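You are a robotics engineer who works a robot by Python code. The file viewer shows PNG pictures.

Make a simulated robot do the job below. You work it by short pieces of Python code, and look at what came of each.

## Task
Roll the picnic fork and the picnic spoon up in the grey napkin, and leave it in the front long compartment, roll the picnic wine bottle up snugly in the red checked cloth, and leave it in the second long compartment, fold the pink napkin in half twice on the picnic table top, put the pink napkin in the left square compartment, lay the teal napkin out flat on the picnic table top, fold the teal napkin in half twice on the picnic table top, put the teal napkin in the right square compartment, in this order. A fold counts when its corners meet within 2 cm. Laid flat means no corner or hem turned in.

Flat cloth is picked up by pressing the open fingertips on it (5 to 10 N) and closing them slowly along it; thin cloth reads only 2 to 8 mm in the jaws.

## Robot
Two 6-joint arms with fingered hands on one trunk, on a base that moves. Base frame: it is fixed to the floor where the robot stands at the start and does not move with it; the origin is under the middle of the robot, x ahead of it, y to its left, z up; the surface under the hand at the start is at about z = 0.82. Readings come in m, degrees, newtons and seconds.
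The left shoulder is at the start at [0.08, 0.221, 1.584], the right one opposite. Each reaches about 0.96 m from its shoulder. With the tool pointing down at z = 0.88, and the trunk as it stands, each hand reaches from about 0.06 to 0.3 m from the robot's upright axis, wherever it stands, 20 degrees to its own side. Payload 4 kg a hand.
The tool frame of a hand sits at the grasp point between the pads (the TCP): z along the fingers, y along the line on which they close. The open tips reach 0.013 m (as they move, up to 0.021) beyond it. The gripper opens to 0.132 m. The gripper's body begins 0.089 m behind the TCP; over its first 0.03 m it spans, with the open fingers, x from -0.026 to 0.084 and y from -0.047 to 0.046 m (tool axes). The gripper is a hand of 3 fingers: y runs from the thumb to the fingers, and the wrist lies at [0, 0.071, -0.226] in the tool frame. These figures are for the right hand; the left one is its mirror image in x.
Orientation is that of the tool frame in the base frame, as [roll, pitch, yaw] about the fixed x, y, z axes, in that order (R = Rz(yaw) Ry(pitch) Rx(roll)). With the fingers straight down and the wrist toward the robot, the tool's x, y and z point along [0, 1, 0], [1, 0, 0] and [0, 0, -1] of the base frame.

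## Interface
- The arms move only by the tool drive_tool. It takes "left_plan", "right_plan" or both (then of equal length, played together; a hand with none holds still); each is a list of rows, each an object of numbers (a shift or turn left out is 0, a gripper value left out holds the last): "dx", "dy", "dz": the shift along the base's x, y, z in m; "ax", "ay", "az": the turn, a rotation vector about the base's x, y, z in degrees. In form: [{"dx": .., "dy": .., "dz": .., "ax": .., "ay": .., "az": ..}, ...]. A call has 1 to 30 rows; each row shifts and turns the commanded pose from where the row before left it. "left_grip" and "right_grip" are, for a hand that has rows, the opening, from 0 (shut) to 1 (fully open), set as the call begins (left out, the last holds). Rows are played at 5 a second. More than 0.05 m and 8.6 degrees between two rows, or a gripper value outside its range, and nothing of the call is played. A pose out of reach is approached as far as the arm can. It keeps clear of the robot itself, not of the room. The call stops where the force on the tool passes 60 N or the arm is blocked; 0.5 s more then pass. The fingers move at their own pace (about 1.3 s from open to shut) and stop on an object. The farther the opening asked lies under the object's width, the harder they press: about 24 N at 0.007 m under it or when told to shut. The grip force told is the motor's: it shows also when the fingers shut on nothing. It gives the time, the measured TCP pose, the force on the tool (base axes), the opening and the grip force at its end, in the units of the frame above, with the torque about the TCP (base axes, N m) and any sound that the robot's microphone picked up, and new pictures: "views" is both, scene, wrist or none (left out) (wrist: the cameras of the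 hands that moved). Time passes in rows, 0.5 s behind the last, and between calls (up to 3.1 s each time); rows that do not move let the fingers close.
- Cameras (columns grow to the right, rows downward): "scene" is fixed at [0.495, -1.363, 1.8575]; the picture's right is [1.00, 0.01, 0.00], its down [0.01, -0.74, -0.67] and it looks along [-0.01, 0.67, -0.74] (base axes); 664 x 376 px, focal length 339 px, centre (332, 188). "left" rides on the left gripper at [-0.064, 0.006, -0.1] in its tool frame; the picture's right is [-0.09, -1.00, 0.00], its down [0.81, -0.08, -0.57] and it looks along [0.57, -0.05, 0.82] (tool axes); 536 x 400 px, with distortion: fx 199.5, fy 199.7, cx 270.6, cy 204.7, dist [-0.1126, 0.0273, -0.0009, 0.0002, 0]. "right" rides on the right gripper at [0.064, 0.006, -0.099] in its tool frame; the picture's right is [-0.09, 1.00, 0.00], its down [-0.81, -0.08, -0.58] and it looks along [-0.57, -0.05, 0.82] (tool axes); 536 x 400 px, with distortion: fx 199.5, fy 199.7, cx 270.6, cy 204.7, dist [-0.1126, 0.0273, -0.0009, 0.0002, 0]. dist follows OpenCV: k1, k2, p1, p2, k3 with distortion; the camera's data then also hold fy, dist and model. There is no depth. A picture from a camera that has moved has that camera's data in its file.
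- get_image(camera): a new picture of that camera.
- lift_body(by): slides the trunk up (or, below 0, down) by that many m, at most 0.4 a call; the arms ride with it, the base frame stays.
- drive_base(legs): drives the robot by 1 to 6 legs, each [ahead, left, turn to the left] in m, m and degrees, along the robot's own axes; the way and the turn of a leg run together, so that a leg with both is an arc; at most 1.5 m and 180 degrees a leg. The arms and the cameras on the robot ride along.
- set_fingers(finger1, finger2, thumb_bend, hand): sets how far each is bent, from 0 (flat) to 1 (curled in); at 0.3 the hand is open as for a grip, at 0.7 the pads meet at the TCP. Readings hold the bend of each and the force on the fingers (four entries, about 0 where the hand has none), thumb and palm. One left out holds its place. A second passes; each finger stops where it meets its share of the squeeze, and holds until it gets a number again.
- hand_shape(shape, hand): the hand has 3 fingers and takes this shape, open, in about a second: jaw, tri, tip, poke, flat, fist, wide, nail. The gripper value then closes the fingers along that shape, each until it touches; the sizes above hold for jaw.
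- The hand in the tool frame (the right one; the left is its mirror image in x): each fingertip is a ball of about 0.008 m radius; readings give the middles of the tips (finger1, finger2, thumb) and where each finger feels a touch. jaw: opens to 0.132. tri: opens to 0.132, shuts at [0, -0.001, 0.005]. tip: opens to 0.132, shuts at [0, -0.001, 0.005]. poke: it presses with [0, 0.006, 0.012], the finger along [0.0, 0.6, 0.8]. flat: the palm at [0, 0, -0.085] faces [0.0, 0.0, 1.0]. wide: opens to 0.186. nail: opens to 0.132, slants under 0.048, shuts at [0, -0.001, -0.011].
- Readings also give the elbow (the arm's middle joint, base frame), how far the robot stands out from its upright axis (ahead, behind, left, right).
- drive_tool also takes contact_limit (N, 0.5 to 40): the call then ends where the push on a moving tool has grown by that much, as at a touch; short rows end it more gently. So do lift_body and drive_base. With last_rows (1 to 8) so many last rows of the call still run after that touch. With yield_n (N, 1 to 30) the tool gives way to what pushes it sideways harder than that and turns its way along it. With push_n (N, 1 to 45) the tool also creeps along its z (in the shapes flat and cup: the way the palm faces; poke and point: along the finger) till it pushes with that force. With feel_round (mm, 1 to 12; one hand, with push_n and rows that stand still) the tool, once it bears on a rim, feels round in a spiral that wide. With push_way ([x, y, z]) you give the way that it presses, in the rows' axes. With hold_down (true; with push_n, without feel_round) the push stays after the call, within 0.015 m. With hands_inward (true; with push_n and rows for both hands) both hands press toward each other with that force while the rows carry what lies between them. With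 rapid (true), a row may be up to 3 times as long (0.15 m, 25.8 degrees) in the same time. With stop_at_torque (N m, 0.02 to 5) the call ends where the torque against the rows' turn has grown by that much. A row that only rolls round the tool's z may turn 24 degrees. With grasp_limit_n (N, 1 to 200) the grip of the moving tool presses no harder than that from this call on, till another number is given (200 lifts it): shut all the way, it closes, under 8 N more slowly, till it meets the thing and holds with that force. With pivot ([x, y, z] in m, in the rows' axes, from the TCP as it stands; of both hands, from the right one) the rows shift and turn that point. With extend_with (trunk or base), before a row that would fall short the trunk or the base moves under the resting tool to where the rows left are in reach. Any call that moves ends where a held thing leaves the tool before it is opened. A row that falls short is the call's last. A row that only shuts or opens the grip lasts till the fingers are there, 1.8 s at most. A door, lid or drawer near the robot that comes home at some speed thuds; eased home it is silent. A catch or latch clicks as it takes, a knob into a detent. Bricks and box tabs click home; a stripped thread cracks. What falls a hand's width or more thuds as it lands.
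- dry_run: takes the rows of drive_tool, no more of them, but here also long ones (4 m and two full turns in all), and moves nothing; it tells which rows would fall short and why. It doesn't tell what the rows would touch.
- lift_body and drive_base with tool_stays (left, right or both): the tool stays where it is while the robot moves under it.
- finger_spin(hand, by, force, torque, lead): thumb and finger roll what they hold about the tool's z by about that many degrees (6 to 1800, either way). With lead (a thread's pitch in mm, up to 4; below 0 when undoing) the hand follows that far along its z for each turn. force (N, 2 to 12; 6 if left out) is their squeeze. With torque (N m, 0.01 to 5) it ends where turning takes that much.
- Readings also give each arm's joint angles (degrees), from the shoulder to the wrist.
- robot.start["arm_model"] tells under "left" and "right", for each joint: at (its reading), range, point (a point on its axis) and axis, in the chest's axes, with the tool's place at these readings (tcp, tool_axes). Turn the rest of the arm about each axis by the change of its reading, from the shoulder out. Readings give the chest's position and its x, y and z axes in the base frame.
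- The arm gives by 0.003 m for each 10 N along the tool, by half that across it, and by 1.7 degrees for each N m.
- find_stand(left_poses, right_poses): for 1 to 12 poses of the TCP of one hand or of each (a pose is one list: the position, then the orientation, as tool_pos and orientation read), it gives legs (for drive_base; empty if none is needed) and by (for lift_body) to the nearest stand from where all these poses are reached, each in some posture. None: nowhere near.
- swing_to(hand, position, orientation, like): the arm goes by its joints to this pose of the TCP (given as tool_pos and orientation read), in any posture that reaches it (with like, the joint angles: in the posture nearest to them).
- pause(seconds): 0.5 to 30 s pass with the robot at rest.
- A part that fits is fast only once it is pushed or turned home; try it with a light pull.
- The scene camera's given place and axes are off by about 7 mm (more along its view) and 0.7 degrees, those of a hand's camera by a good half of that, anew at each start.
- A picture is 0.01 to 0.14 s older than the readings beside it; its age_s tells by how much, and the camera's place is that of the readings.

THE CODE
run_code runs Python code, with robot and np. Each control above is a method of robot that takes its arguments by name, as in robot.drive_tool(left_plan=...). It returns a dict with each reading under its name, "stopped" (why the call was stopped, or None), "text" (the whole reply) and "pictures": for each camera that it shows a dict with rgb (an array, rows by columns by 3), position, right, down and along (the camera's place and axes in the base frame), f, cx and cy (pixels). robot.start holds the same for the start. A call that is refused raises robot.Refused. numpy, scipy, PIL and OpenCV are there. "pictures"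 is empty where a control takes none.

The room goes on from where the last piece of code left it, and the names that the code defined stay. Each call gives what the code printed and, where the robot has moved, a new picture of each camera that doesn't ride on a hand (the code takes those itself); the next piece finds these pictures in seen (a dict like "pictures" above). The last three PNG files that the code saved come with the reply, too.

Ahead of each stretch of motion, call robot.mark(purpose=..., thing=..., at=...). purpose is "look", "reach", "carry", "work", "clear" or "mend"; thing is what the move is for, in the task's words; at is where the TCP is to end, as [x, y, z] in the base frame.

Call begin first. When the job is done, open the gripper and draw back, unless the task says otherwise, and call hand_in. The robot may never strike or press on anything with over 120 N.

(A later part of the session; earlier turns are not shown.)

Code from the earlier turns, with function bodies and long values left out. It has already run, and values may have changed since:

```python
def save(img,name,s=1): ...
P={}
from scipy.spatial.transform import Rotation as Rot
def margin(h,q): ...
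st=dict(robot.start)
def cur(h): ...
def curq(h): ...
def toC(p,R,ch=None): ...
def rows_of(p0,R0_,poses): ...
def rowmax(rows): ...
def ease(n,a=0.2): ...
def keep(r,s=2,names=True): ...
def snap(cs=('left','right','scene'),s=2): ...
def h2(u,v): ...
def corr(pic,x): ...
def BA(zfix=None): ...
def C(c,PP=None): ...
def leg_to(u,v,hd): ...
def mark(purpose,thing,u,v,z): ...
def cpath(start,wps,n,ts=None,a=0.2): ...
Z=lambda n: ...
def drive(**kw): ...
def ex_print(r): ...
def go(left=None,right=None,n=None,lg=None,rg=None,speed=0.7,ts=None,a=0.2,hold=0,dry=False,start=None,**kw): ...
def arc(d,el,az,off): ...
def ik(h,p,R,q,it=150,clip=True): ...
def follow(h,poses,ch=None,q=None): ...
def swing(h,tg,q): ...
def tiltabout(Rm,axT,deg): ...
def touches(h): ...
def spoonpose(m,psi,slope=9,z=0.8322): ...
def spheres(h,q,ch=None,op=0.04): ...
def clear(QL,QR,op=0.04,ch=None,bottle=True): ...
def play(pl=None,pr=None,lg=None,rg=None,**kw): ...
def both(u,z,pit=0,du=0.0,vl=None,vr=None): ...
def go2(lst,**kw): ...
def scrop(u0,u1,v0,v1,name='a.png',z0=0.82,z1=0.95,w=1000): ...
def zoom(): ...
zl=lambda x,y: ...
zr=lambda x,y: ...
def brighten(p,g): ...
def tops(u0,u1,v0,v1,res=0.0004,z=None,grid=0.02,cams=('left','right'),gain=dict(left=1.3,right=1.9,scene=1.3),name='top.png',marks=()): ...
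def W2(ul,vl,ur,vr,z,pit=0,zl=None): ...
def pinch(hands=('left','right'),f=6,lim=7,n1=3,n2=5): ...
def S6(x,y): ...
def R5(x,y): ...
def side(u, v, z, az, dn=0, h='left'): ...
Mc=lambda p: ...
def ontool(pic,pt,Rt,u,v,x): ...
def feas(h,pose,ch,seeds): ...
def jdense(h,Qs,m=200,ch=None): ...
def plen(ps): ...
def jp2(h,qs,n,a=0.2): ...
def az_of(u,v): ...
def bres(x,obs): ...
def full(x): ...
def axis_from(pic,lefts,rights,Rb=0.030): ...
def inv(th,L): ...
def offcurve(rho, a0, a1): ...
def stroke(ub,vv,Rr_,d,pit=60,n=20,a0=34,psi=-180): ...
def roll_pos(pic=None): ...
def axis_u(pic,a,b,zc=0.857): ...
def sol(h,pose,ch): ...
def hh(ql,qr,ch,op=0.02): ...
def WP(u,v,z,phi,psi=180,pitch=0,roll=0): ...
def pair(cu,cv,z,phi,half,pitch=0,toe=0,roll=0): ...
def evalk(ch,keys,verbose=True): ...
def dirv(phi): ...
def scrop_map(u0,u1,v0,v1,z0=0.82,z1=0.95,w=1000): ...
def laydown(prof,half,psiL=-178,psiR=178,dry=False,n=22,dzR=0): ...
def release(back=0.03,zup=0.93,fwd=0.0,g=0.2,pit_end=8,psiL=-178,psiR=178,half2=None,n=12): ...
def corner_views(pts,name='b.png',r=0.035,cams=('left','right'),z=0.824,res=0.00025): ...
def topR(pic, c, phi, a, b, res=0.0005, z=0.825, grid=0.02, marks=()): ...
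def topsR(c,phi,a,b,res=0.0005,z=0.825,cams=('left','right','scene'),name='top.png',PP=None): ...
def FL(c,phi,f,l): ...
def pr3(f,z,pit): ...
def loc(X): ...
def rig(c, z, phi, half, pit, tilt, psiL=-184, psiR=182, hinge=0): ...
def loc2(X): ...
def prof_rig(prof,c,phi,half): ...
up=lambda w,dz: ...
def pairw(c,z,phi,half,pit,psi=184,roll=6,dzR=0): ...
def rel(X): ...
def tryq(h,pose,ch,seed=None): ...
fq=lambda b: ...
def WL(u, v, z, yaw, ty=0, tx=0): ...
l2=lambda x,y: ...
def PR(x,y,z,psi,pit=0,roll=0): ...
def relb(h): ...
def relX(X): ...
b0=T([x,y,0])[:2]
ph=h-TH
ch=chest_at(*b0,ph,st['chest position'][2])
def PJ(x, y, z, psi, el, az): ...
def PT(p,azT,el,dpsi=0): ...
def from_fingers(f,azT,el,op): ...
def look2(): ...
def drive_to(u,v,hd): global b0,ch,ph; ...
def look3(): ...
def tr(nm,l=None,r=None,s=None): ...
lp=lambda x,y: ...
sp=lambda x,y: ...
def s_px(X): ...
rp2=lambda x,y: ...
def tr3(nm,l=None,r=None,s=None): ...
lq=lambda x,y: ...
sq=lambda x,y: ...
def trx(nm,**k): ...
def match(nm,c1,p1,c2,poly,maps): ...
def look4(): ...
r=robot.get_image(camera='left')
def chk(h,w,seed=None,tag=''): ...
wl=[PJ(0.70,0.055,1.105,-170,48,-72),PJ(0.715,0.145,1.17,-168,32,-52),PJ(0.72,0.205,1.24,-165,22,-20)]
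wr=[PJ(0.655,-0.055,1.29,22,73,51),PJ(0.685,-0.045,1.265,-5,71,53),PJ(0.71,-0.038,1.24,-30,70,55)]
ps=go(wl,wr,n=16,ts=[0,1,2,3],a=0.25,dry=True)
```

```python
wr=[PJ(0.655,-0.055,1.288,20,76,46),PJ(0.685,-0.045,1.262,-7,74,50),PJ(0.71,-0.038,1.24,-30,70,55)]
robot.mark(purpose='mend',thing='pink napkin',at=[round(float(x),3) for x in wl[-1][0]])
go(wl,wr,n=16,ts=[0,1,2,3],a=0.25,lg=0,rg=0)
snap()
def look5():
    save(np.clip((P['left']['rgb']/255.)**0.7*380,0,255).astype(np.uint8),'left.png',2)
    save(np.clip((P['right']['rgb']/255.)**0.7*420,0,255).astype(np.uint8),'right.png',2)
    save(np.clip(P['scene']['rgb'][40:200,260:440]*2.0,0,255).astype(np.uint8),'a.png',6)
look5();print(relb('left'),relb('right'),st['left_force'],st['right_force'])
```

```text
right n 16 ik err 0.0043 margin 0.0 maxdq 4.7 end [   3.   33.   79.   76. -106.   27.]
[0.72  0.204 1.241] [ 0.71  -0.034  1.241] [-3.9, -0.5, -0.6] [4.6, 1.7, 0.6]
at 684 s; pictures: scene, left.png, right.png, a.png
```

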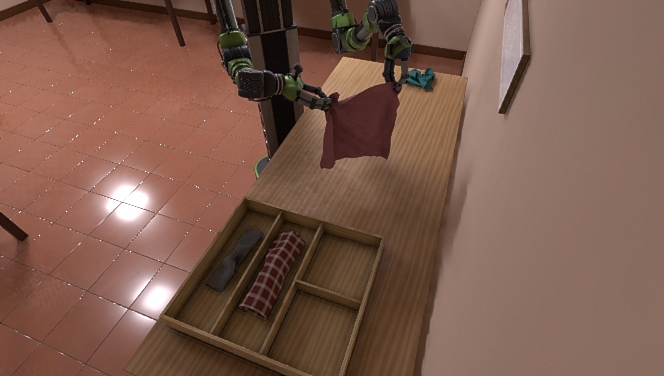

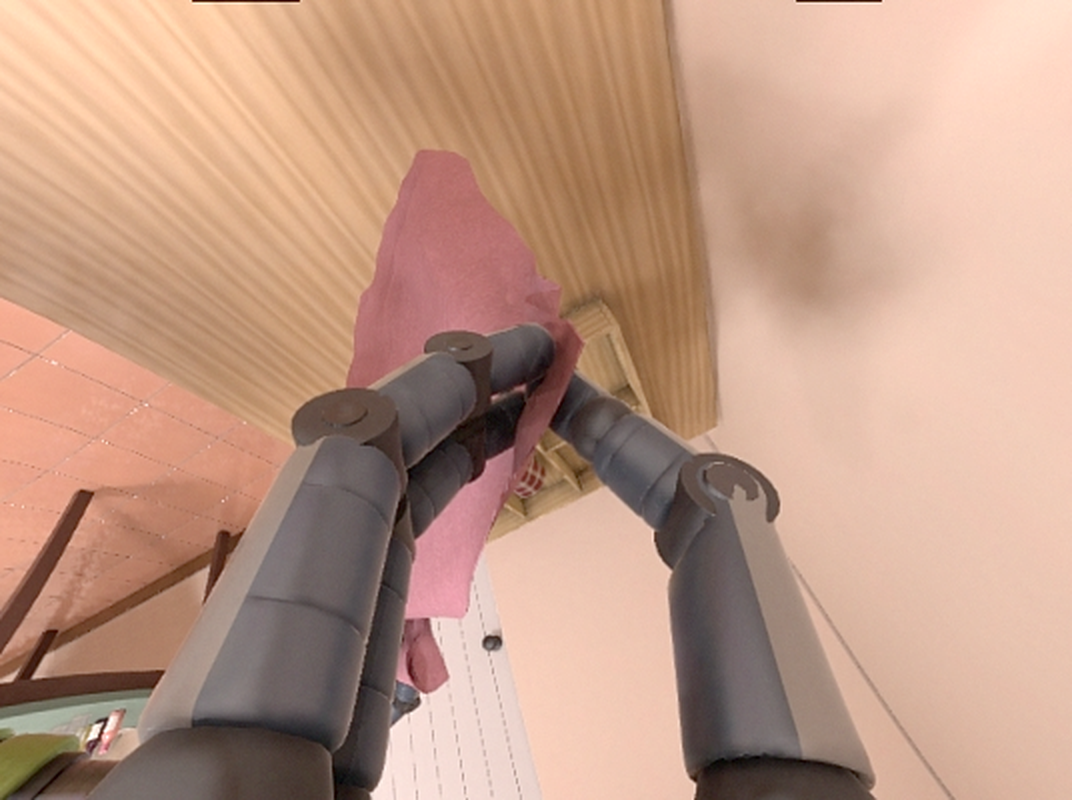

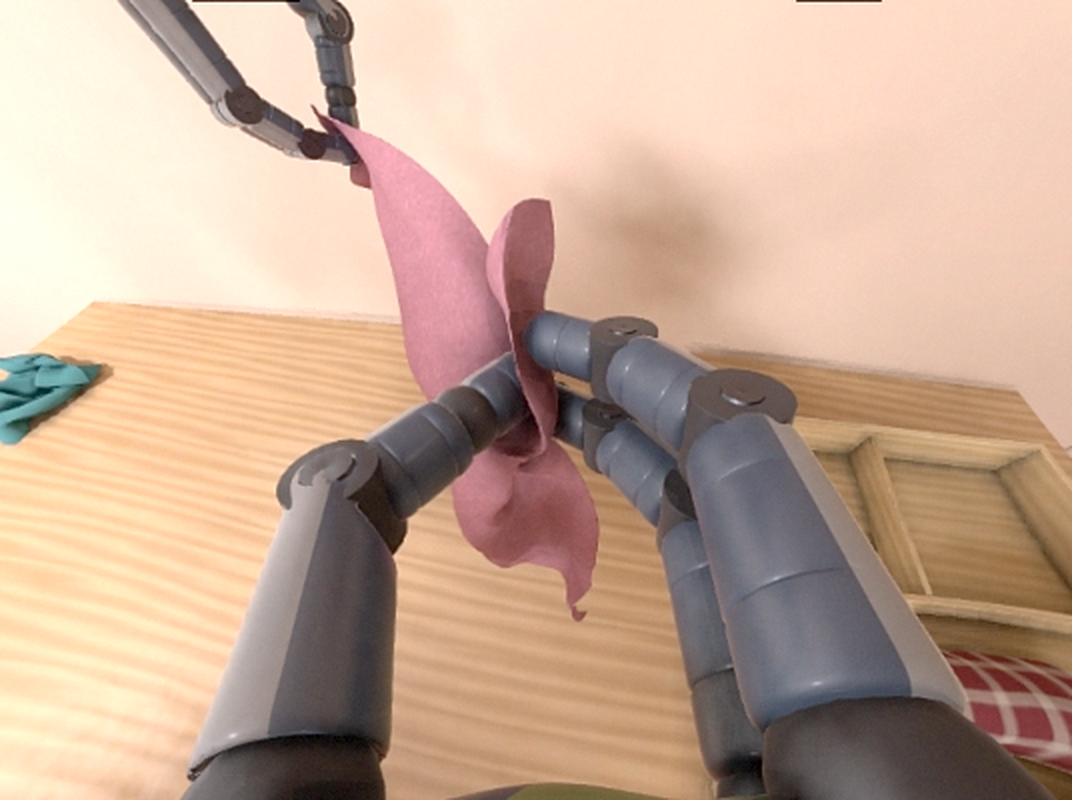

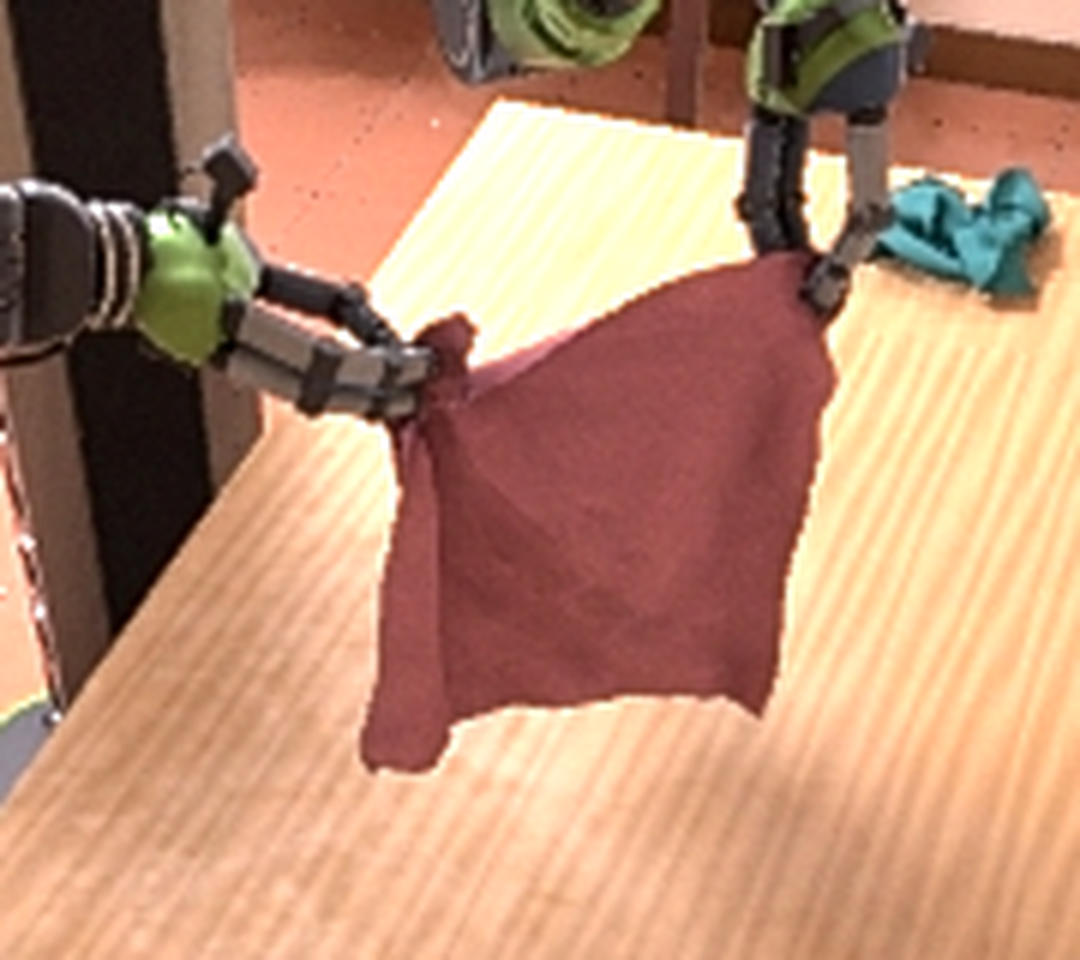

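```python
prof=[(0.735,1.19,0.215,-0.015,(-165,24,-20),(-28,70,55)),
      (0.70,1.145,0.218,-0.010,(-165,24,-20),(-20,68,55)),
      (0.60,1.05,0.22,-0.006,(-166,24,-18),(-5,62,56)),
      (0.50,0.955,0.22,-0.005,(-167,22,-15),(12,56,60)),
      (0.425,0.888,0.22,-0.005,(-168,18,-12),(26,52,63)),
      (0.40,0.868,0.22,-0.005,(-168,16,-10),(30,50,64))]
wl=[PJ(x,yl,z-(0.004 if z<0.9 else 0),*ol) for x,z,yl,yr,ol,or_ in prof];wr=[PJ(x,yr,z+(0.004 if z<0.9 else 0),*or_) for x,z,yl,yr,ol,or_ in prof]
ps={h:cpath(cur(h),w,24,None,0.15) for h,w in(('left',wl),('right',wr))}
ts=np.r_[0,np.cumsum([0.075,0.06,0.138,0.138,0.105,0.04])]
for h,w in(('left',wl),('right',wr)):
    Q,e=follow(h,cpath(cur(h),w,22,ts,0.15));print(h,e,min(margin(h,q) for q in Q),np.abs(np.diff(Q,axis=0)).max(),Q[-1].round())
```

```text
left 6.787710241947729e-05 10.674166680603207 4.253737640180088 [  -2.  -27.  104.  -18.  -23. -151.]
right 7.678163529220926e-05 9.998899114415963 4.342449275761851 [-14. -10.  91.  25. -89. -27.]
at 684 s; pictures: none, as the robot has not moved
```

```python
robot.mark(purpose='mend',thing='pink napkin',at=[round(float(x),3) for x in wl[-1][0]])
go(wl,wr,n=22,ts=ts,a=0.15,lg=0,rg=0)
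snap();look5();print(relb('left'),relb('right'),st['left_force'],st['right_force'])
save(np.clip(P['scene']['rgb'][90:190,260:400]*2.0,0,255).astype(np.uint8),'a.png',8)
```

```text
[0.399 0.222 0.865] [ 0.399 -0.008  0.872] [-5.2, -1.7, -0.1] [5.8, 2.0, 0.2]
at 691 s; pictures: scene, left.png, right.png, a.png
```

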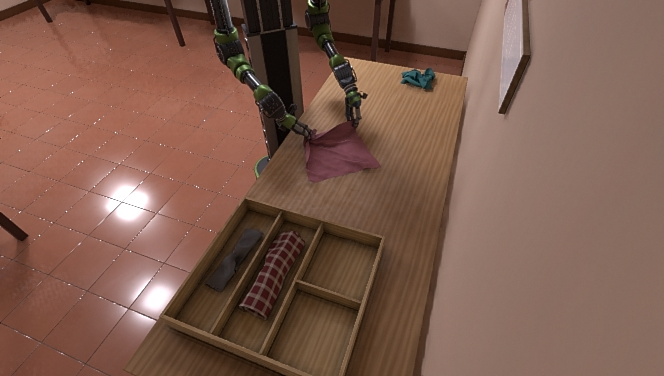

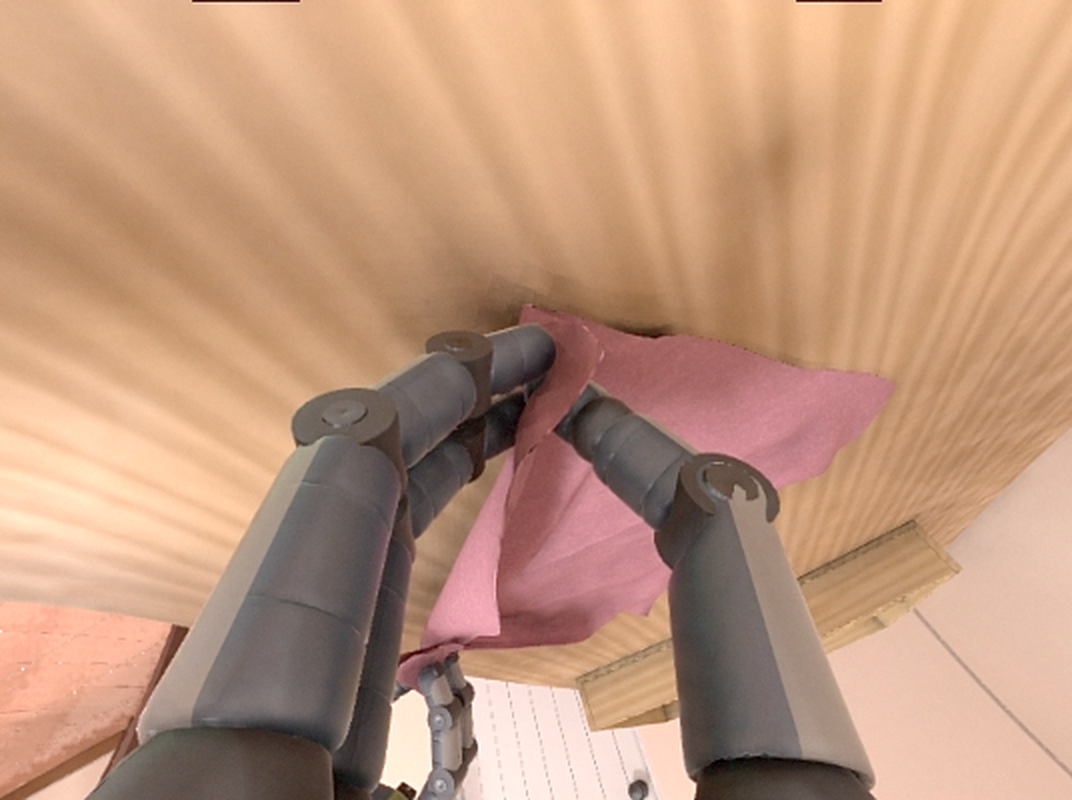

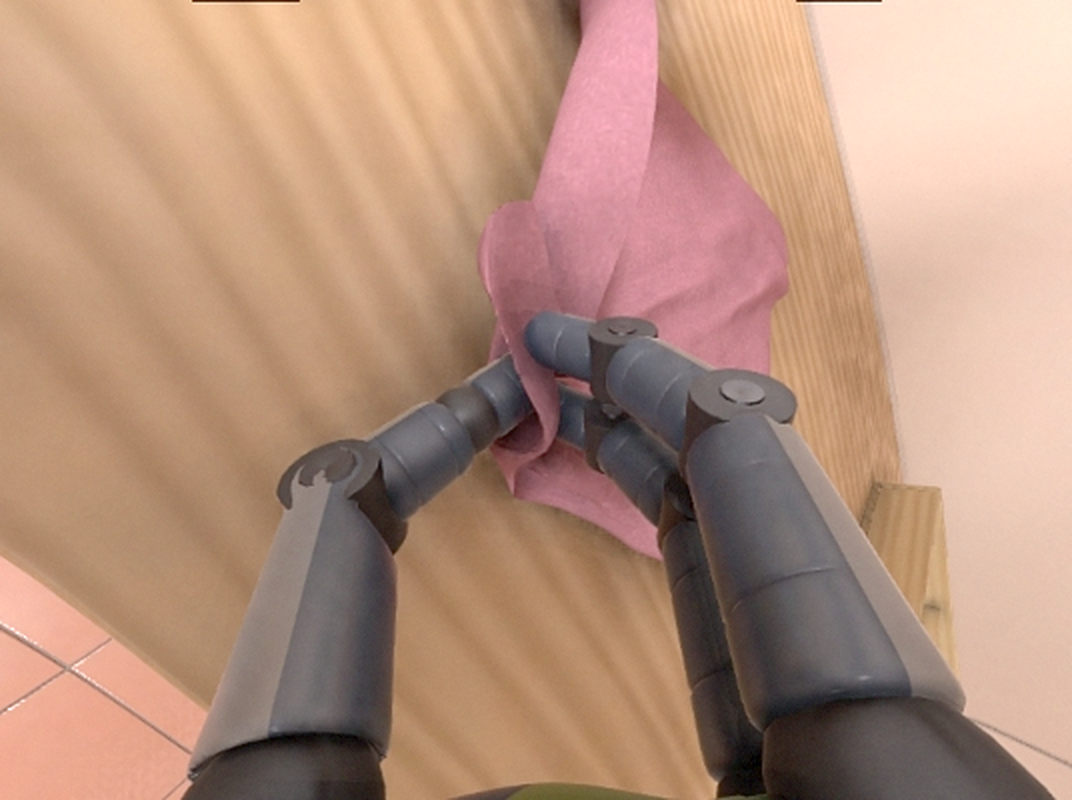

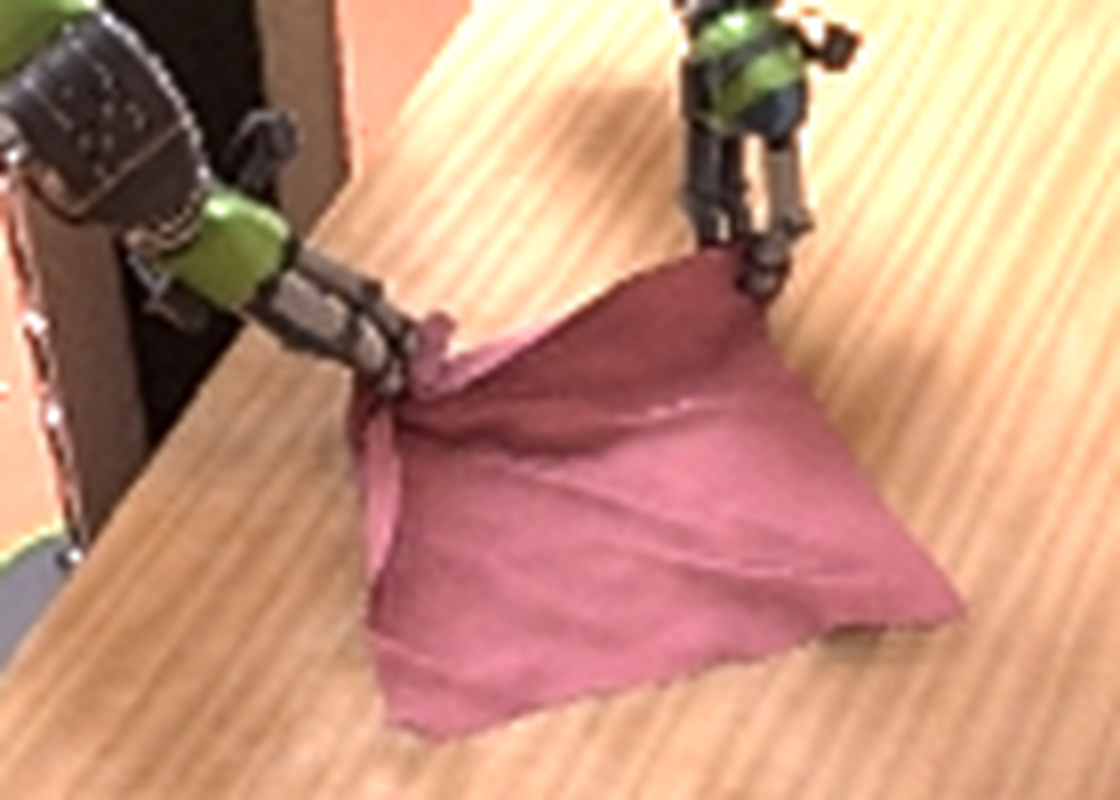

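```python
p,R=cur('right')
w=[(p+[0,0,0.002],R),PJ(0.385,-0.05,0.90,32,48,64),PJ(0.42,-0.11,0.97,60,25,50),PJ(0.45,-0.13,1.0,85,12,40)]
robot.mark(purpose='clear',thing='pink napkin',at=[round(float(x),3) for x in w[-1][0]])
go(None,w,n=16,ts=[0,1.6,3.2,5.4,7],a=0.2,rg=0.35)
snap();look5();print(relb('left'),relb('right'),st['left_force'],st['right_force'])
save(np.clip(P['scene']['rgb'][90:190,260:400]*2.0,0,255).astype(np.uint8),'a.png',8)
```

```text
right n 16 ik err 0.0001 margin 0.3 maxdq 9.1 end [ -21.   -1.  110.  -35. -113.  -74.]
Traceback (most recent call last):
  File "code272", line 4, in <module>
    go(None,w,n=16,ts=[0,1.6,3.2,5.4,7],a=0.2,rg=0.35)
    ~~^^^^^^^^^^^^^^^^^^^^^^^^^^^^^^^^^^^^^^^^^^^^^^^^
  File "code22", line 26, in go
    r=upd(robot.drive_tool(**args,**kw))
          ~~~~~~~~~~~~~~~~^^^^^^^^^^^^^
Refused: row 9 steps farther than a row can; nothing moved
at 691 s; pictures: scene
```

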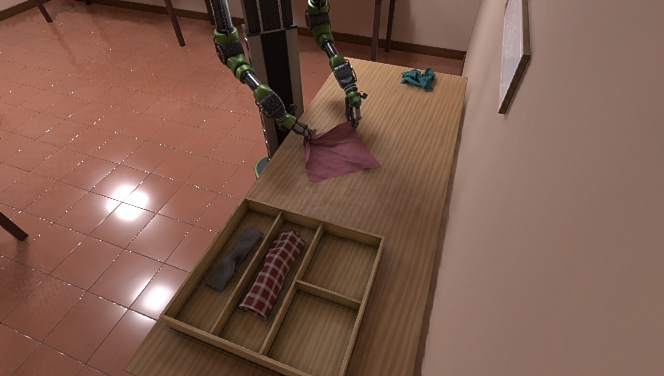

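```python
w=[(p+[0,0,0.002],R),PJ(0.385,-0.05,0.90,32,48,64),PJ(0.405,-0.10,0.955,55,28,50),PJ(0.42,-0.115,0.975,80,14,30)]
robot.mark(purpose='clear',thing='pink napkin',at=[round(float(x),3) for x in w[-1][0]])
go(None,w,n=19,ts=[0,1.5,3.0,5.6,8],a=0.2,rg=0.35)
snap();look5();print(relb('left'),relb('right'),st['left_force'],st['right_force'])
save(np.clip(P['scene']['rgb'][90:190,260:400]*2.0,0,255).astype(np.uint8),'a.png',8)
```

```text
right n 19 ik err 0.0001 margin 1.4 maxdq 6.0 end [ -26.   -6.  111.  -33. -113.  -62.]
[0.4   0.222 0.865] [ 0.421 -0.114  0.974] [-0.6, 0.3, 0.5] [0.1, 0.8, 0.0]
at 698 s; pictures: scene, left.png, right.png, a.png
```

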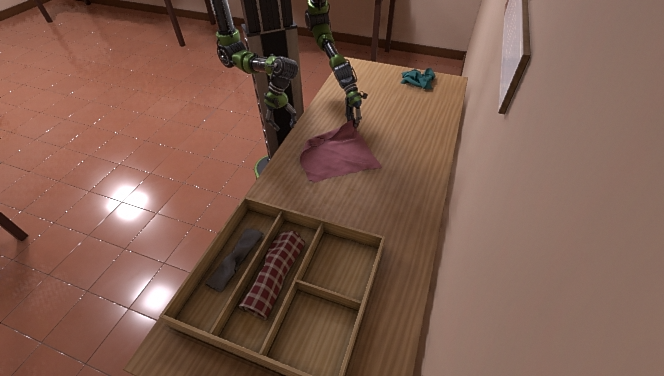

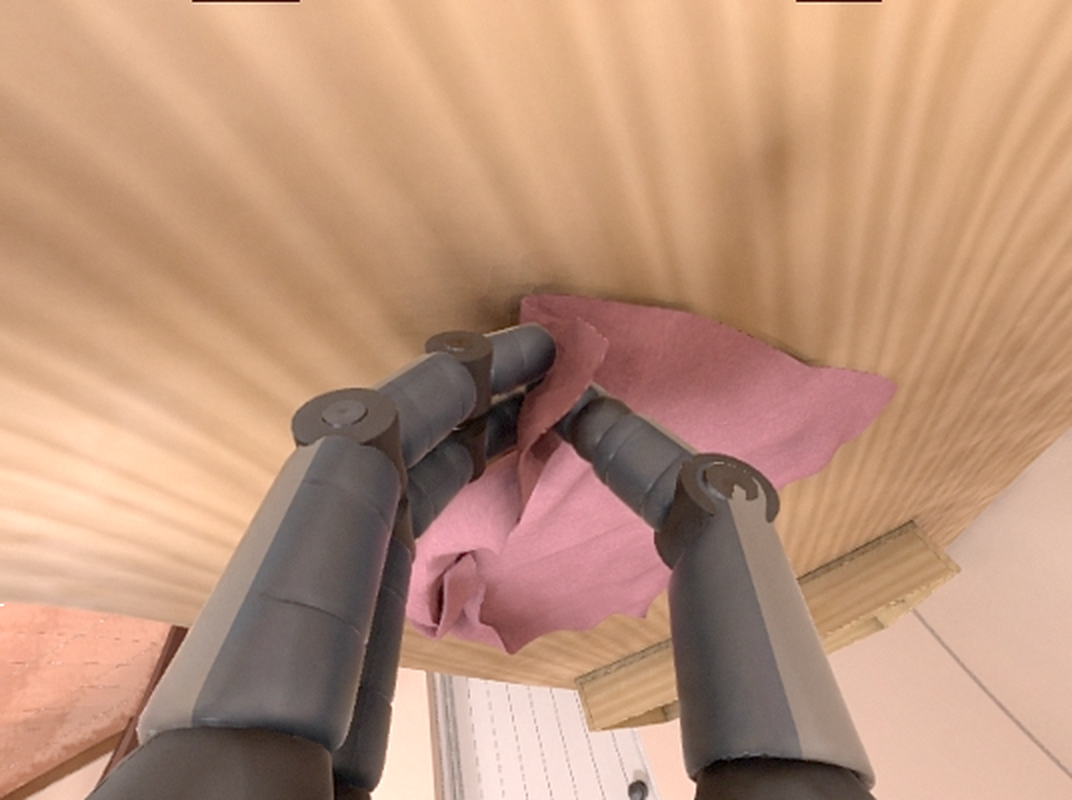

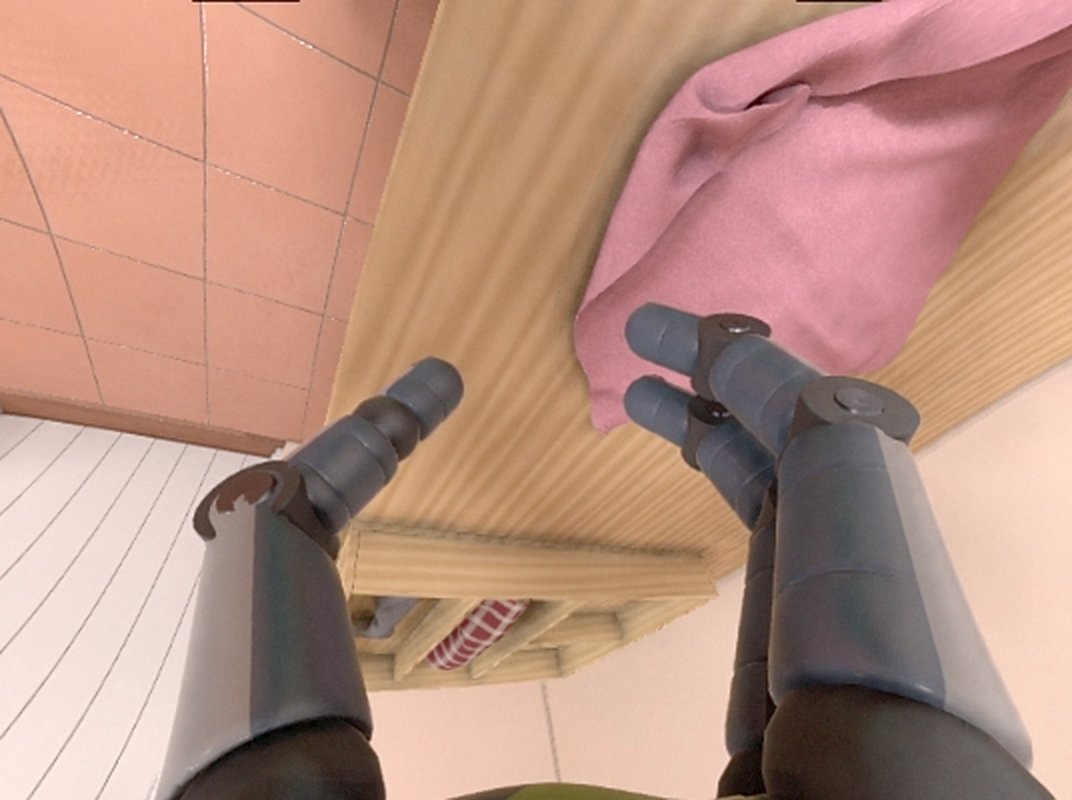

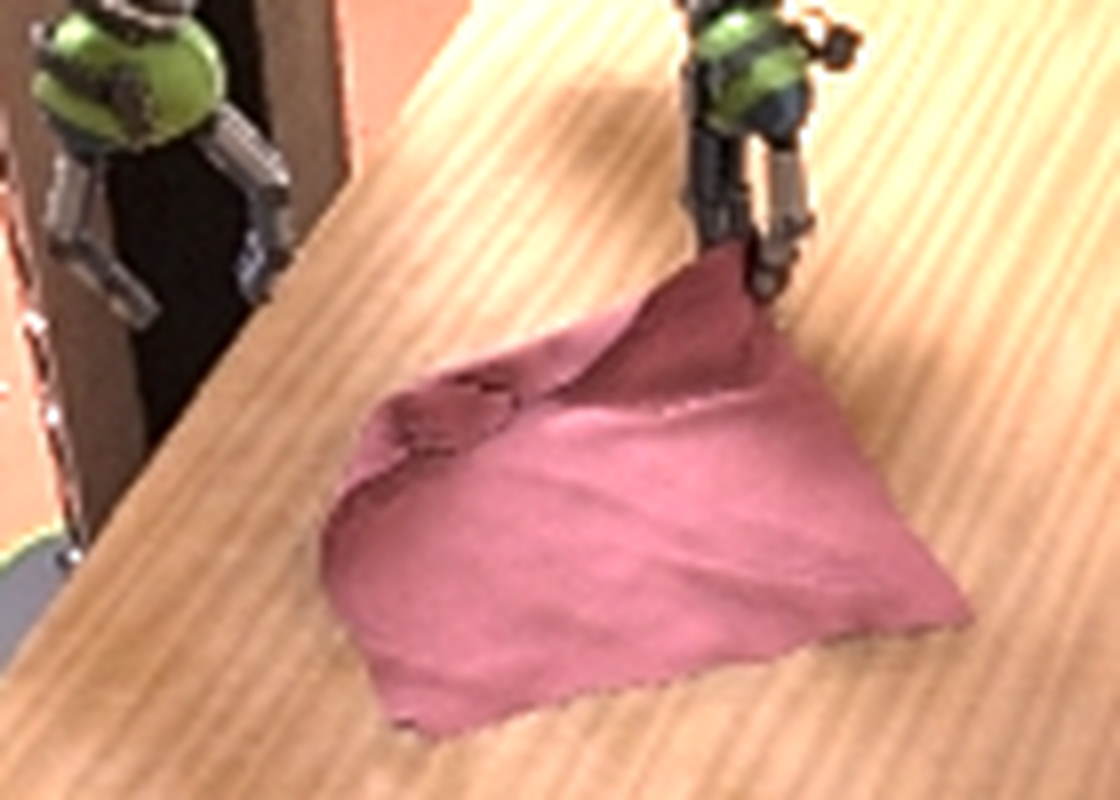

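```python
snap()
save(np.clip((P['right']['rgb'][0:170,280:480]/255.)**0.8*480,0,255).astype(np.uint8),'right.png',6)
save(np.clip((P['left']['rgb'][230:345,190:345][::-1,::-1]/255.)**0.8*400,0,255).astype(np.uint8),'left.png',7)
cc=FL(b0,ph,0.55,0.06)
topsR(cc,ph,0.24,0.24,res=0.0006,cams=('right','scene'),name='top.png')
```

```text
at 702 s; pictures: right.png, left.png, top.png
```

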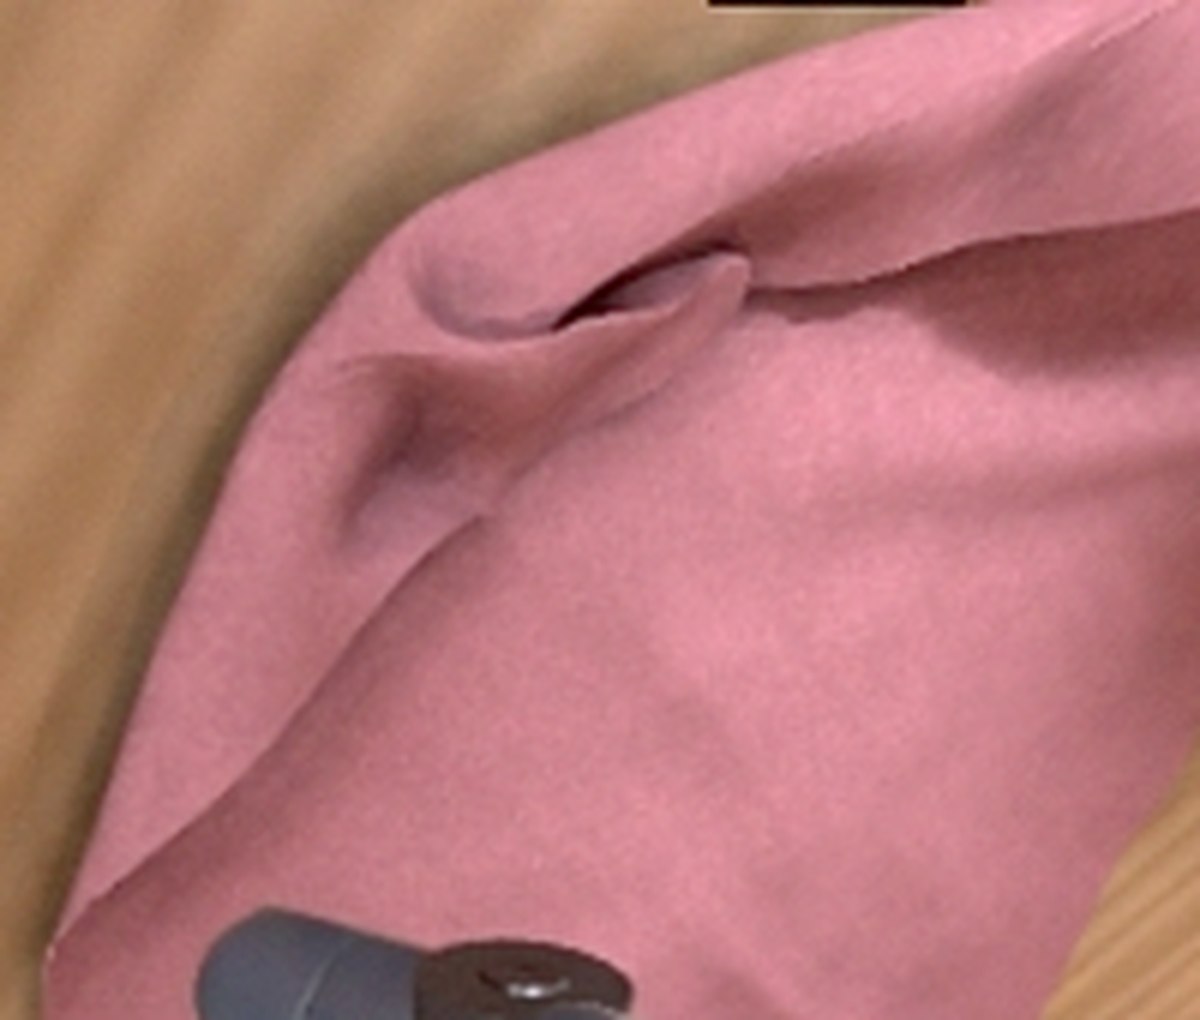

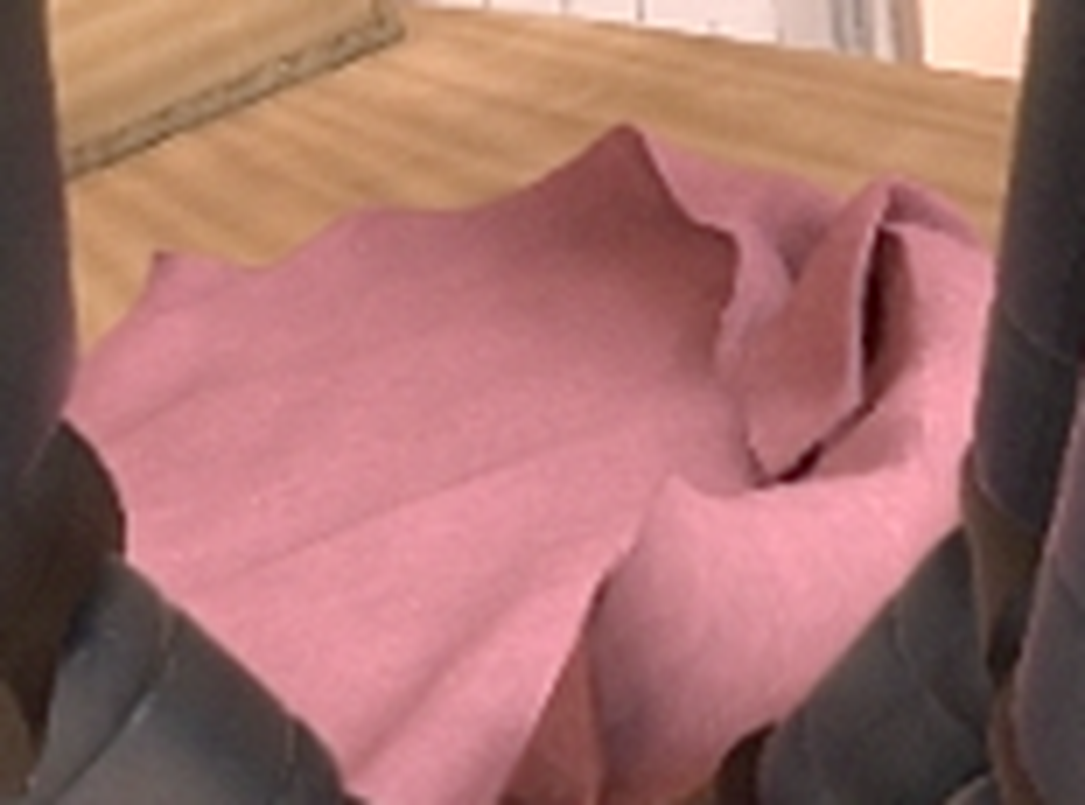

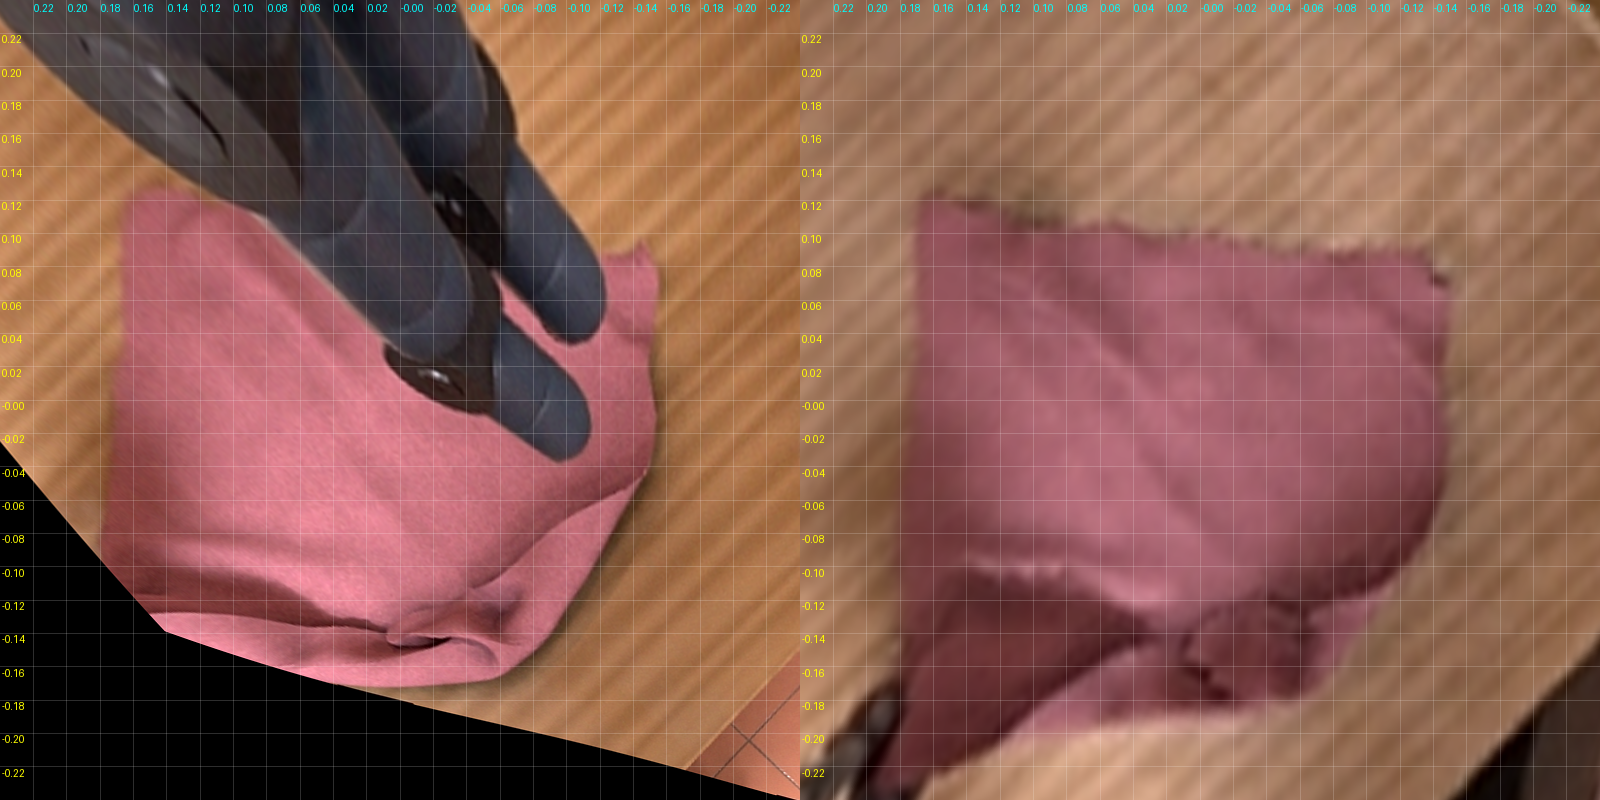

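```python
M=dict(left=lambda x,y:(344-((x+.5)/7-.5),344-((y+.5)/7-.5)),right=lambda x,y:(280+(x+.5)/6-.5,(y+.5)/6-.5))
fin_r=[(380,360),(470,350),(555,335),(620,312),(680,305),(715,257),(748,260),(745,300),(680,365),(530,470),(480,520),(400,580),(260,750),(55,940)]
for p in((765,480),(810,450),(860,395),(862,300),(875,230),(890,190)):match('fin top %s'%(p,),'left',p,'right',fin_r[:8],M)
for p in((765,480),(745,430),(720,370),(735,245),(690,215),(630,125)):match('fin low %s'%(p,),'left',p,'right',fin_r[6:],M)
hem_r=[(750,290),(860,280),(970,245),(1190,212)]
for p in((760,487),(700,492),(665,480),(630,550)):match('hem %s'%(p,),'left',p,'right',hem_r,M)
roll_r=[(555,325),(600,280),(700,220),(790,165),(900,115)]
for p in((880,228),(905,270),(915,340),(915,420)):match('roll %s'%(p,),'left',p,'right',roll_r,M)
print(relX(C('left')['position']),relX(C('right')['position']))
```

```text
fin top (765, 480) [745. 300.] [0.414 0.068 0.826] 0.0042
fin top (810, 450) [746. 285.] [0.408 0.064 0.83 ] 0.0001
fin top (860, 395) [409. 357.] [0.409 0.008 0.812] 0.0
fin top (862, 300) [530. 339.] [0.405 0.018 0.837] 0.0
fin top (875, 230) [612. 315.] [0.4   0.024 0.852] 0.0
fin top (890, 190) [748. 260.] [0.395 0.038 0.864] 0.0
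fin low (765, 480) [703. 342.] [0.417 0.062 0.824] 0.0
fin low (745, 430) [622. 406.] [0.424 0.045 0.825] 0.0001
fin low (720, 370) [504. 496.] [0.434 0.021 0.826] 0.0
fin low (735, 245) [454. 540.] [0.433 0.001 0.844] 0.0
fin low (690, 215) [343. 649.] [ 0.447 -0.021  0.843] 0.0
fin low (630, 125) [161. 842.] [ 0.471 -0.063  0.852] 0.0001
hem (760, 487) [965. 247.] [0.409 0.097 0.842] 0.0
hem (700, 492) [1179.  214.] [0.411 0.121 0.855] 0.0
hem (665, 480) [1190.  212.] [0.413 0.123 0.857] 0.0045
hem (630, 550) [1190.  212.] [0.416 0.13  0.851] 0.0066
roll (880, 228) [555. 325.] [0.401 0.016 0.849] 0.0005
roll (905, 270) [638. 257.] [0.395 0.031 0.847] 0.0
roll (915, 340) [751. 189.] [0.391 0.052 0.843] 0.0
roll (915, 420) [878. 125.] [0.388 0.075 0.84 ] 0.0
[0.357 0.291 0.951] [ 0.342 -0.111  1.06 ]
at 702 s; pictures: none, as the robot has not moved
```

```python
w=[PR(0.40,-0.02,0.94,35,20,4),PR(0.408,0.04,0.885,6,22,4),PR(0.416,0.042,0.858,4,22,4)]
go(None,w,n=15,a=0.25,dry=True)
robot.mark(purpose='mend',thing='pink napkin',at=[round(float(x),3) for x in w[-1][0]])
go(None,w,n=15,a=0.25,rg=0.25)
snap()
save(np.clip((P['right']['rgb'][90:290,150:390]/255.)**0.8*480,0,255).astype(np.uint8),'right.png',5)
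save(np.clip((P['left']['rgb'][230:365,190:345][::-1,::-1]/255.)**0.8*400,0,255).astype(np.uint8),'left.png',7)
save(np.clip(P['scene']['rgb'][90:190,260:400]*2.0,0,255).astype(np.uint8),'a.png',8);print(relb('right'))
```

```text
right n 15 ik err 0.052 margin 0.0 maxdq 9.5 end [-38.   5.  81.  12. -99.  34.]
right hand would fall short: row 3, 4, 5, 6, 7, 8, 9 (row 3: joint 5 at its end (1 is at the shoulder); short by 0.011 m and 5.0 degrees; another posture of the arm reaches the last pose; with extend_with the robot looks for a place from which the rows are in reach)
right n 15 ik err 0.052 margin 0.0 maxdq 9.5 end [-38.   5.  81.  12. -99.  34.]
Traceback (most recent call last):
  File "code276", line 4, in <module>
    go(None,w,n=15,a=0.25,rg=0.25)
    ~~^^^^^^^^^^^^^^^^^^^^^^^^^^^^
  File "code22", line 23, in go
    if bad:raise RuntimeError('not in reach by my model')
           ^^^^^^^^^^^^^^^^^^^^^^^^^^^^^^^^^^^^^^^^^^^^^^
RuntimeError: not in reach by my model
at 705 s; pictures: scene
```

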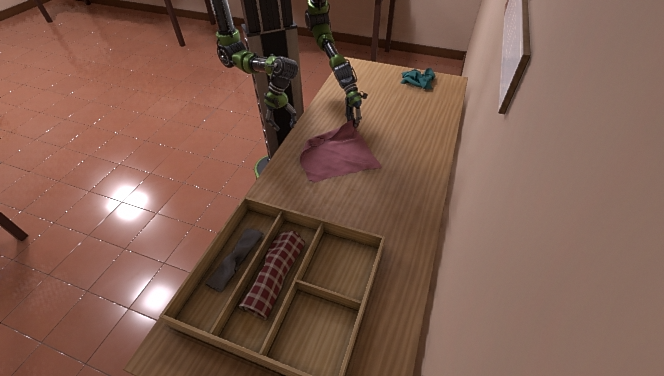

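```python
wa=PR(0.402,0.035,0.895,8,30,4);wb=PR(0.416,0.042,0.858,4,26,4)
qa=chk('right',wa);qb=chk('right',wb,qa);qm=chk('right',PR(0.41,-0.04,0.94,45,32,6))
pr=jp2('right',[qm,qa,qb],16)
print(np.array([relX(p) for p,R in pr]),rowmax(rows_of(*cur('right'),pr)),min(margin('right',q) for q in follow('right',pr)[0]))
```

```text
r [-43.  -2.  94.   6. -99.  36.] 0.0 15.7
 r [-40.   2.  83.  10. -95.  36.] 0.0001 20.0
 r [ -39.   -9.  106.  -18. -109.   -2.] 0.0 5.6
[[ 0.42  -0.111  0.972]
 [ 0.418 -0.103  0.969]
 [ 0.416 -0.09   0.964]
 [ 0.414 -0.077  0.959]
 [ 0.411 -0.064  0.953]
 [ 0.409 -0.053  0.948]
 [ 0.405 -0.044  0.942]
 [ 0.402 -0.038  0.936]
 [ 0.4   -0.03   0.931]
 [ 0.399 -0.02   0.926]
 [ 0.398 -0.009  0.92 ]
 [ 0.396  0.005  0.913]
 [ 0.394  0.022  0.902]
 [ 0.396  0.04   0.884]
 [ 0.403  0.041  0.866]
 [ 0.407  0.04   0.858]] (np.float64(0.025386943473809157), np.float64(6.610276120254981)) 2.309967892151775
at 705 s; pictures: none, as the robot has not moved
```

```python
def jp3(h,ws,n,a=0.2):
    qs=[];seed=curq(h)
    for w in ws:
        q,e=ik(h,*toC(*w),seed,it=100)
        if e>0.003:print('ik err',e,q.round())
        qs.append(q);seed=q
    ps=jp2(h,qs,n,a);dp=ws[-1][0]-ps[-1][0];dR=Rot.from_matrix(ws[-1][1]@ps[-1][1].T).as_rotvec()
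    return [(p+dp*s,Rot.from_rotvec(dR*s).as_matrix()@R) for (p,R),s in zip(ps,ease(n,a))]
pr=jp3('right',[PR(0.415,-0.04,0.94,45,32,6),wa,wb],15)
print(np.array([relX(p) for p,R in pr])[-5:],rowmax(rows_of(*cur('right'),pr)))
robot.mark(purpose='mend',thing='pink napkin',at=[round(float(x),3) for x in wb[0]])
play(None,pr,rg=0.25)
snap()
def look6():
    save(np.clip((P['right']['rgb'][90:290,150:390]/255.)**0.8*480,0,255).astype(np.uint8),'right.png',5)
    save(np.clip((P['left']['rgb'][230:365,190:345][::-1,::-1]/255.)**0.8*400,0,255).astype(np.uint8),'left.png',7)
    save(np.clip(P['scene']['rgb'][90:190,260:400]*2.0,0,255).astype(np.uint8),'a.png',8)
look6();print(relb('right'))
```

```text
[[0.407 0.003 0.915]
 [0.404 0.02  0.905]
 [0.404 0.04  0.887]
 [0.412 0.042 0.867]
 [0.416 0.042 0.858]] (np.float64(0.027438222411721377), np.float64(6.97932748770704))
[0.415 0.042 0.858]
at 710 s; pictures: scene, right.png, left.png, a.png
```

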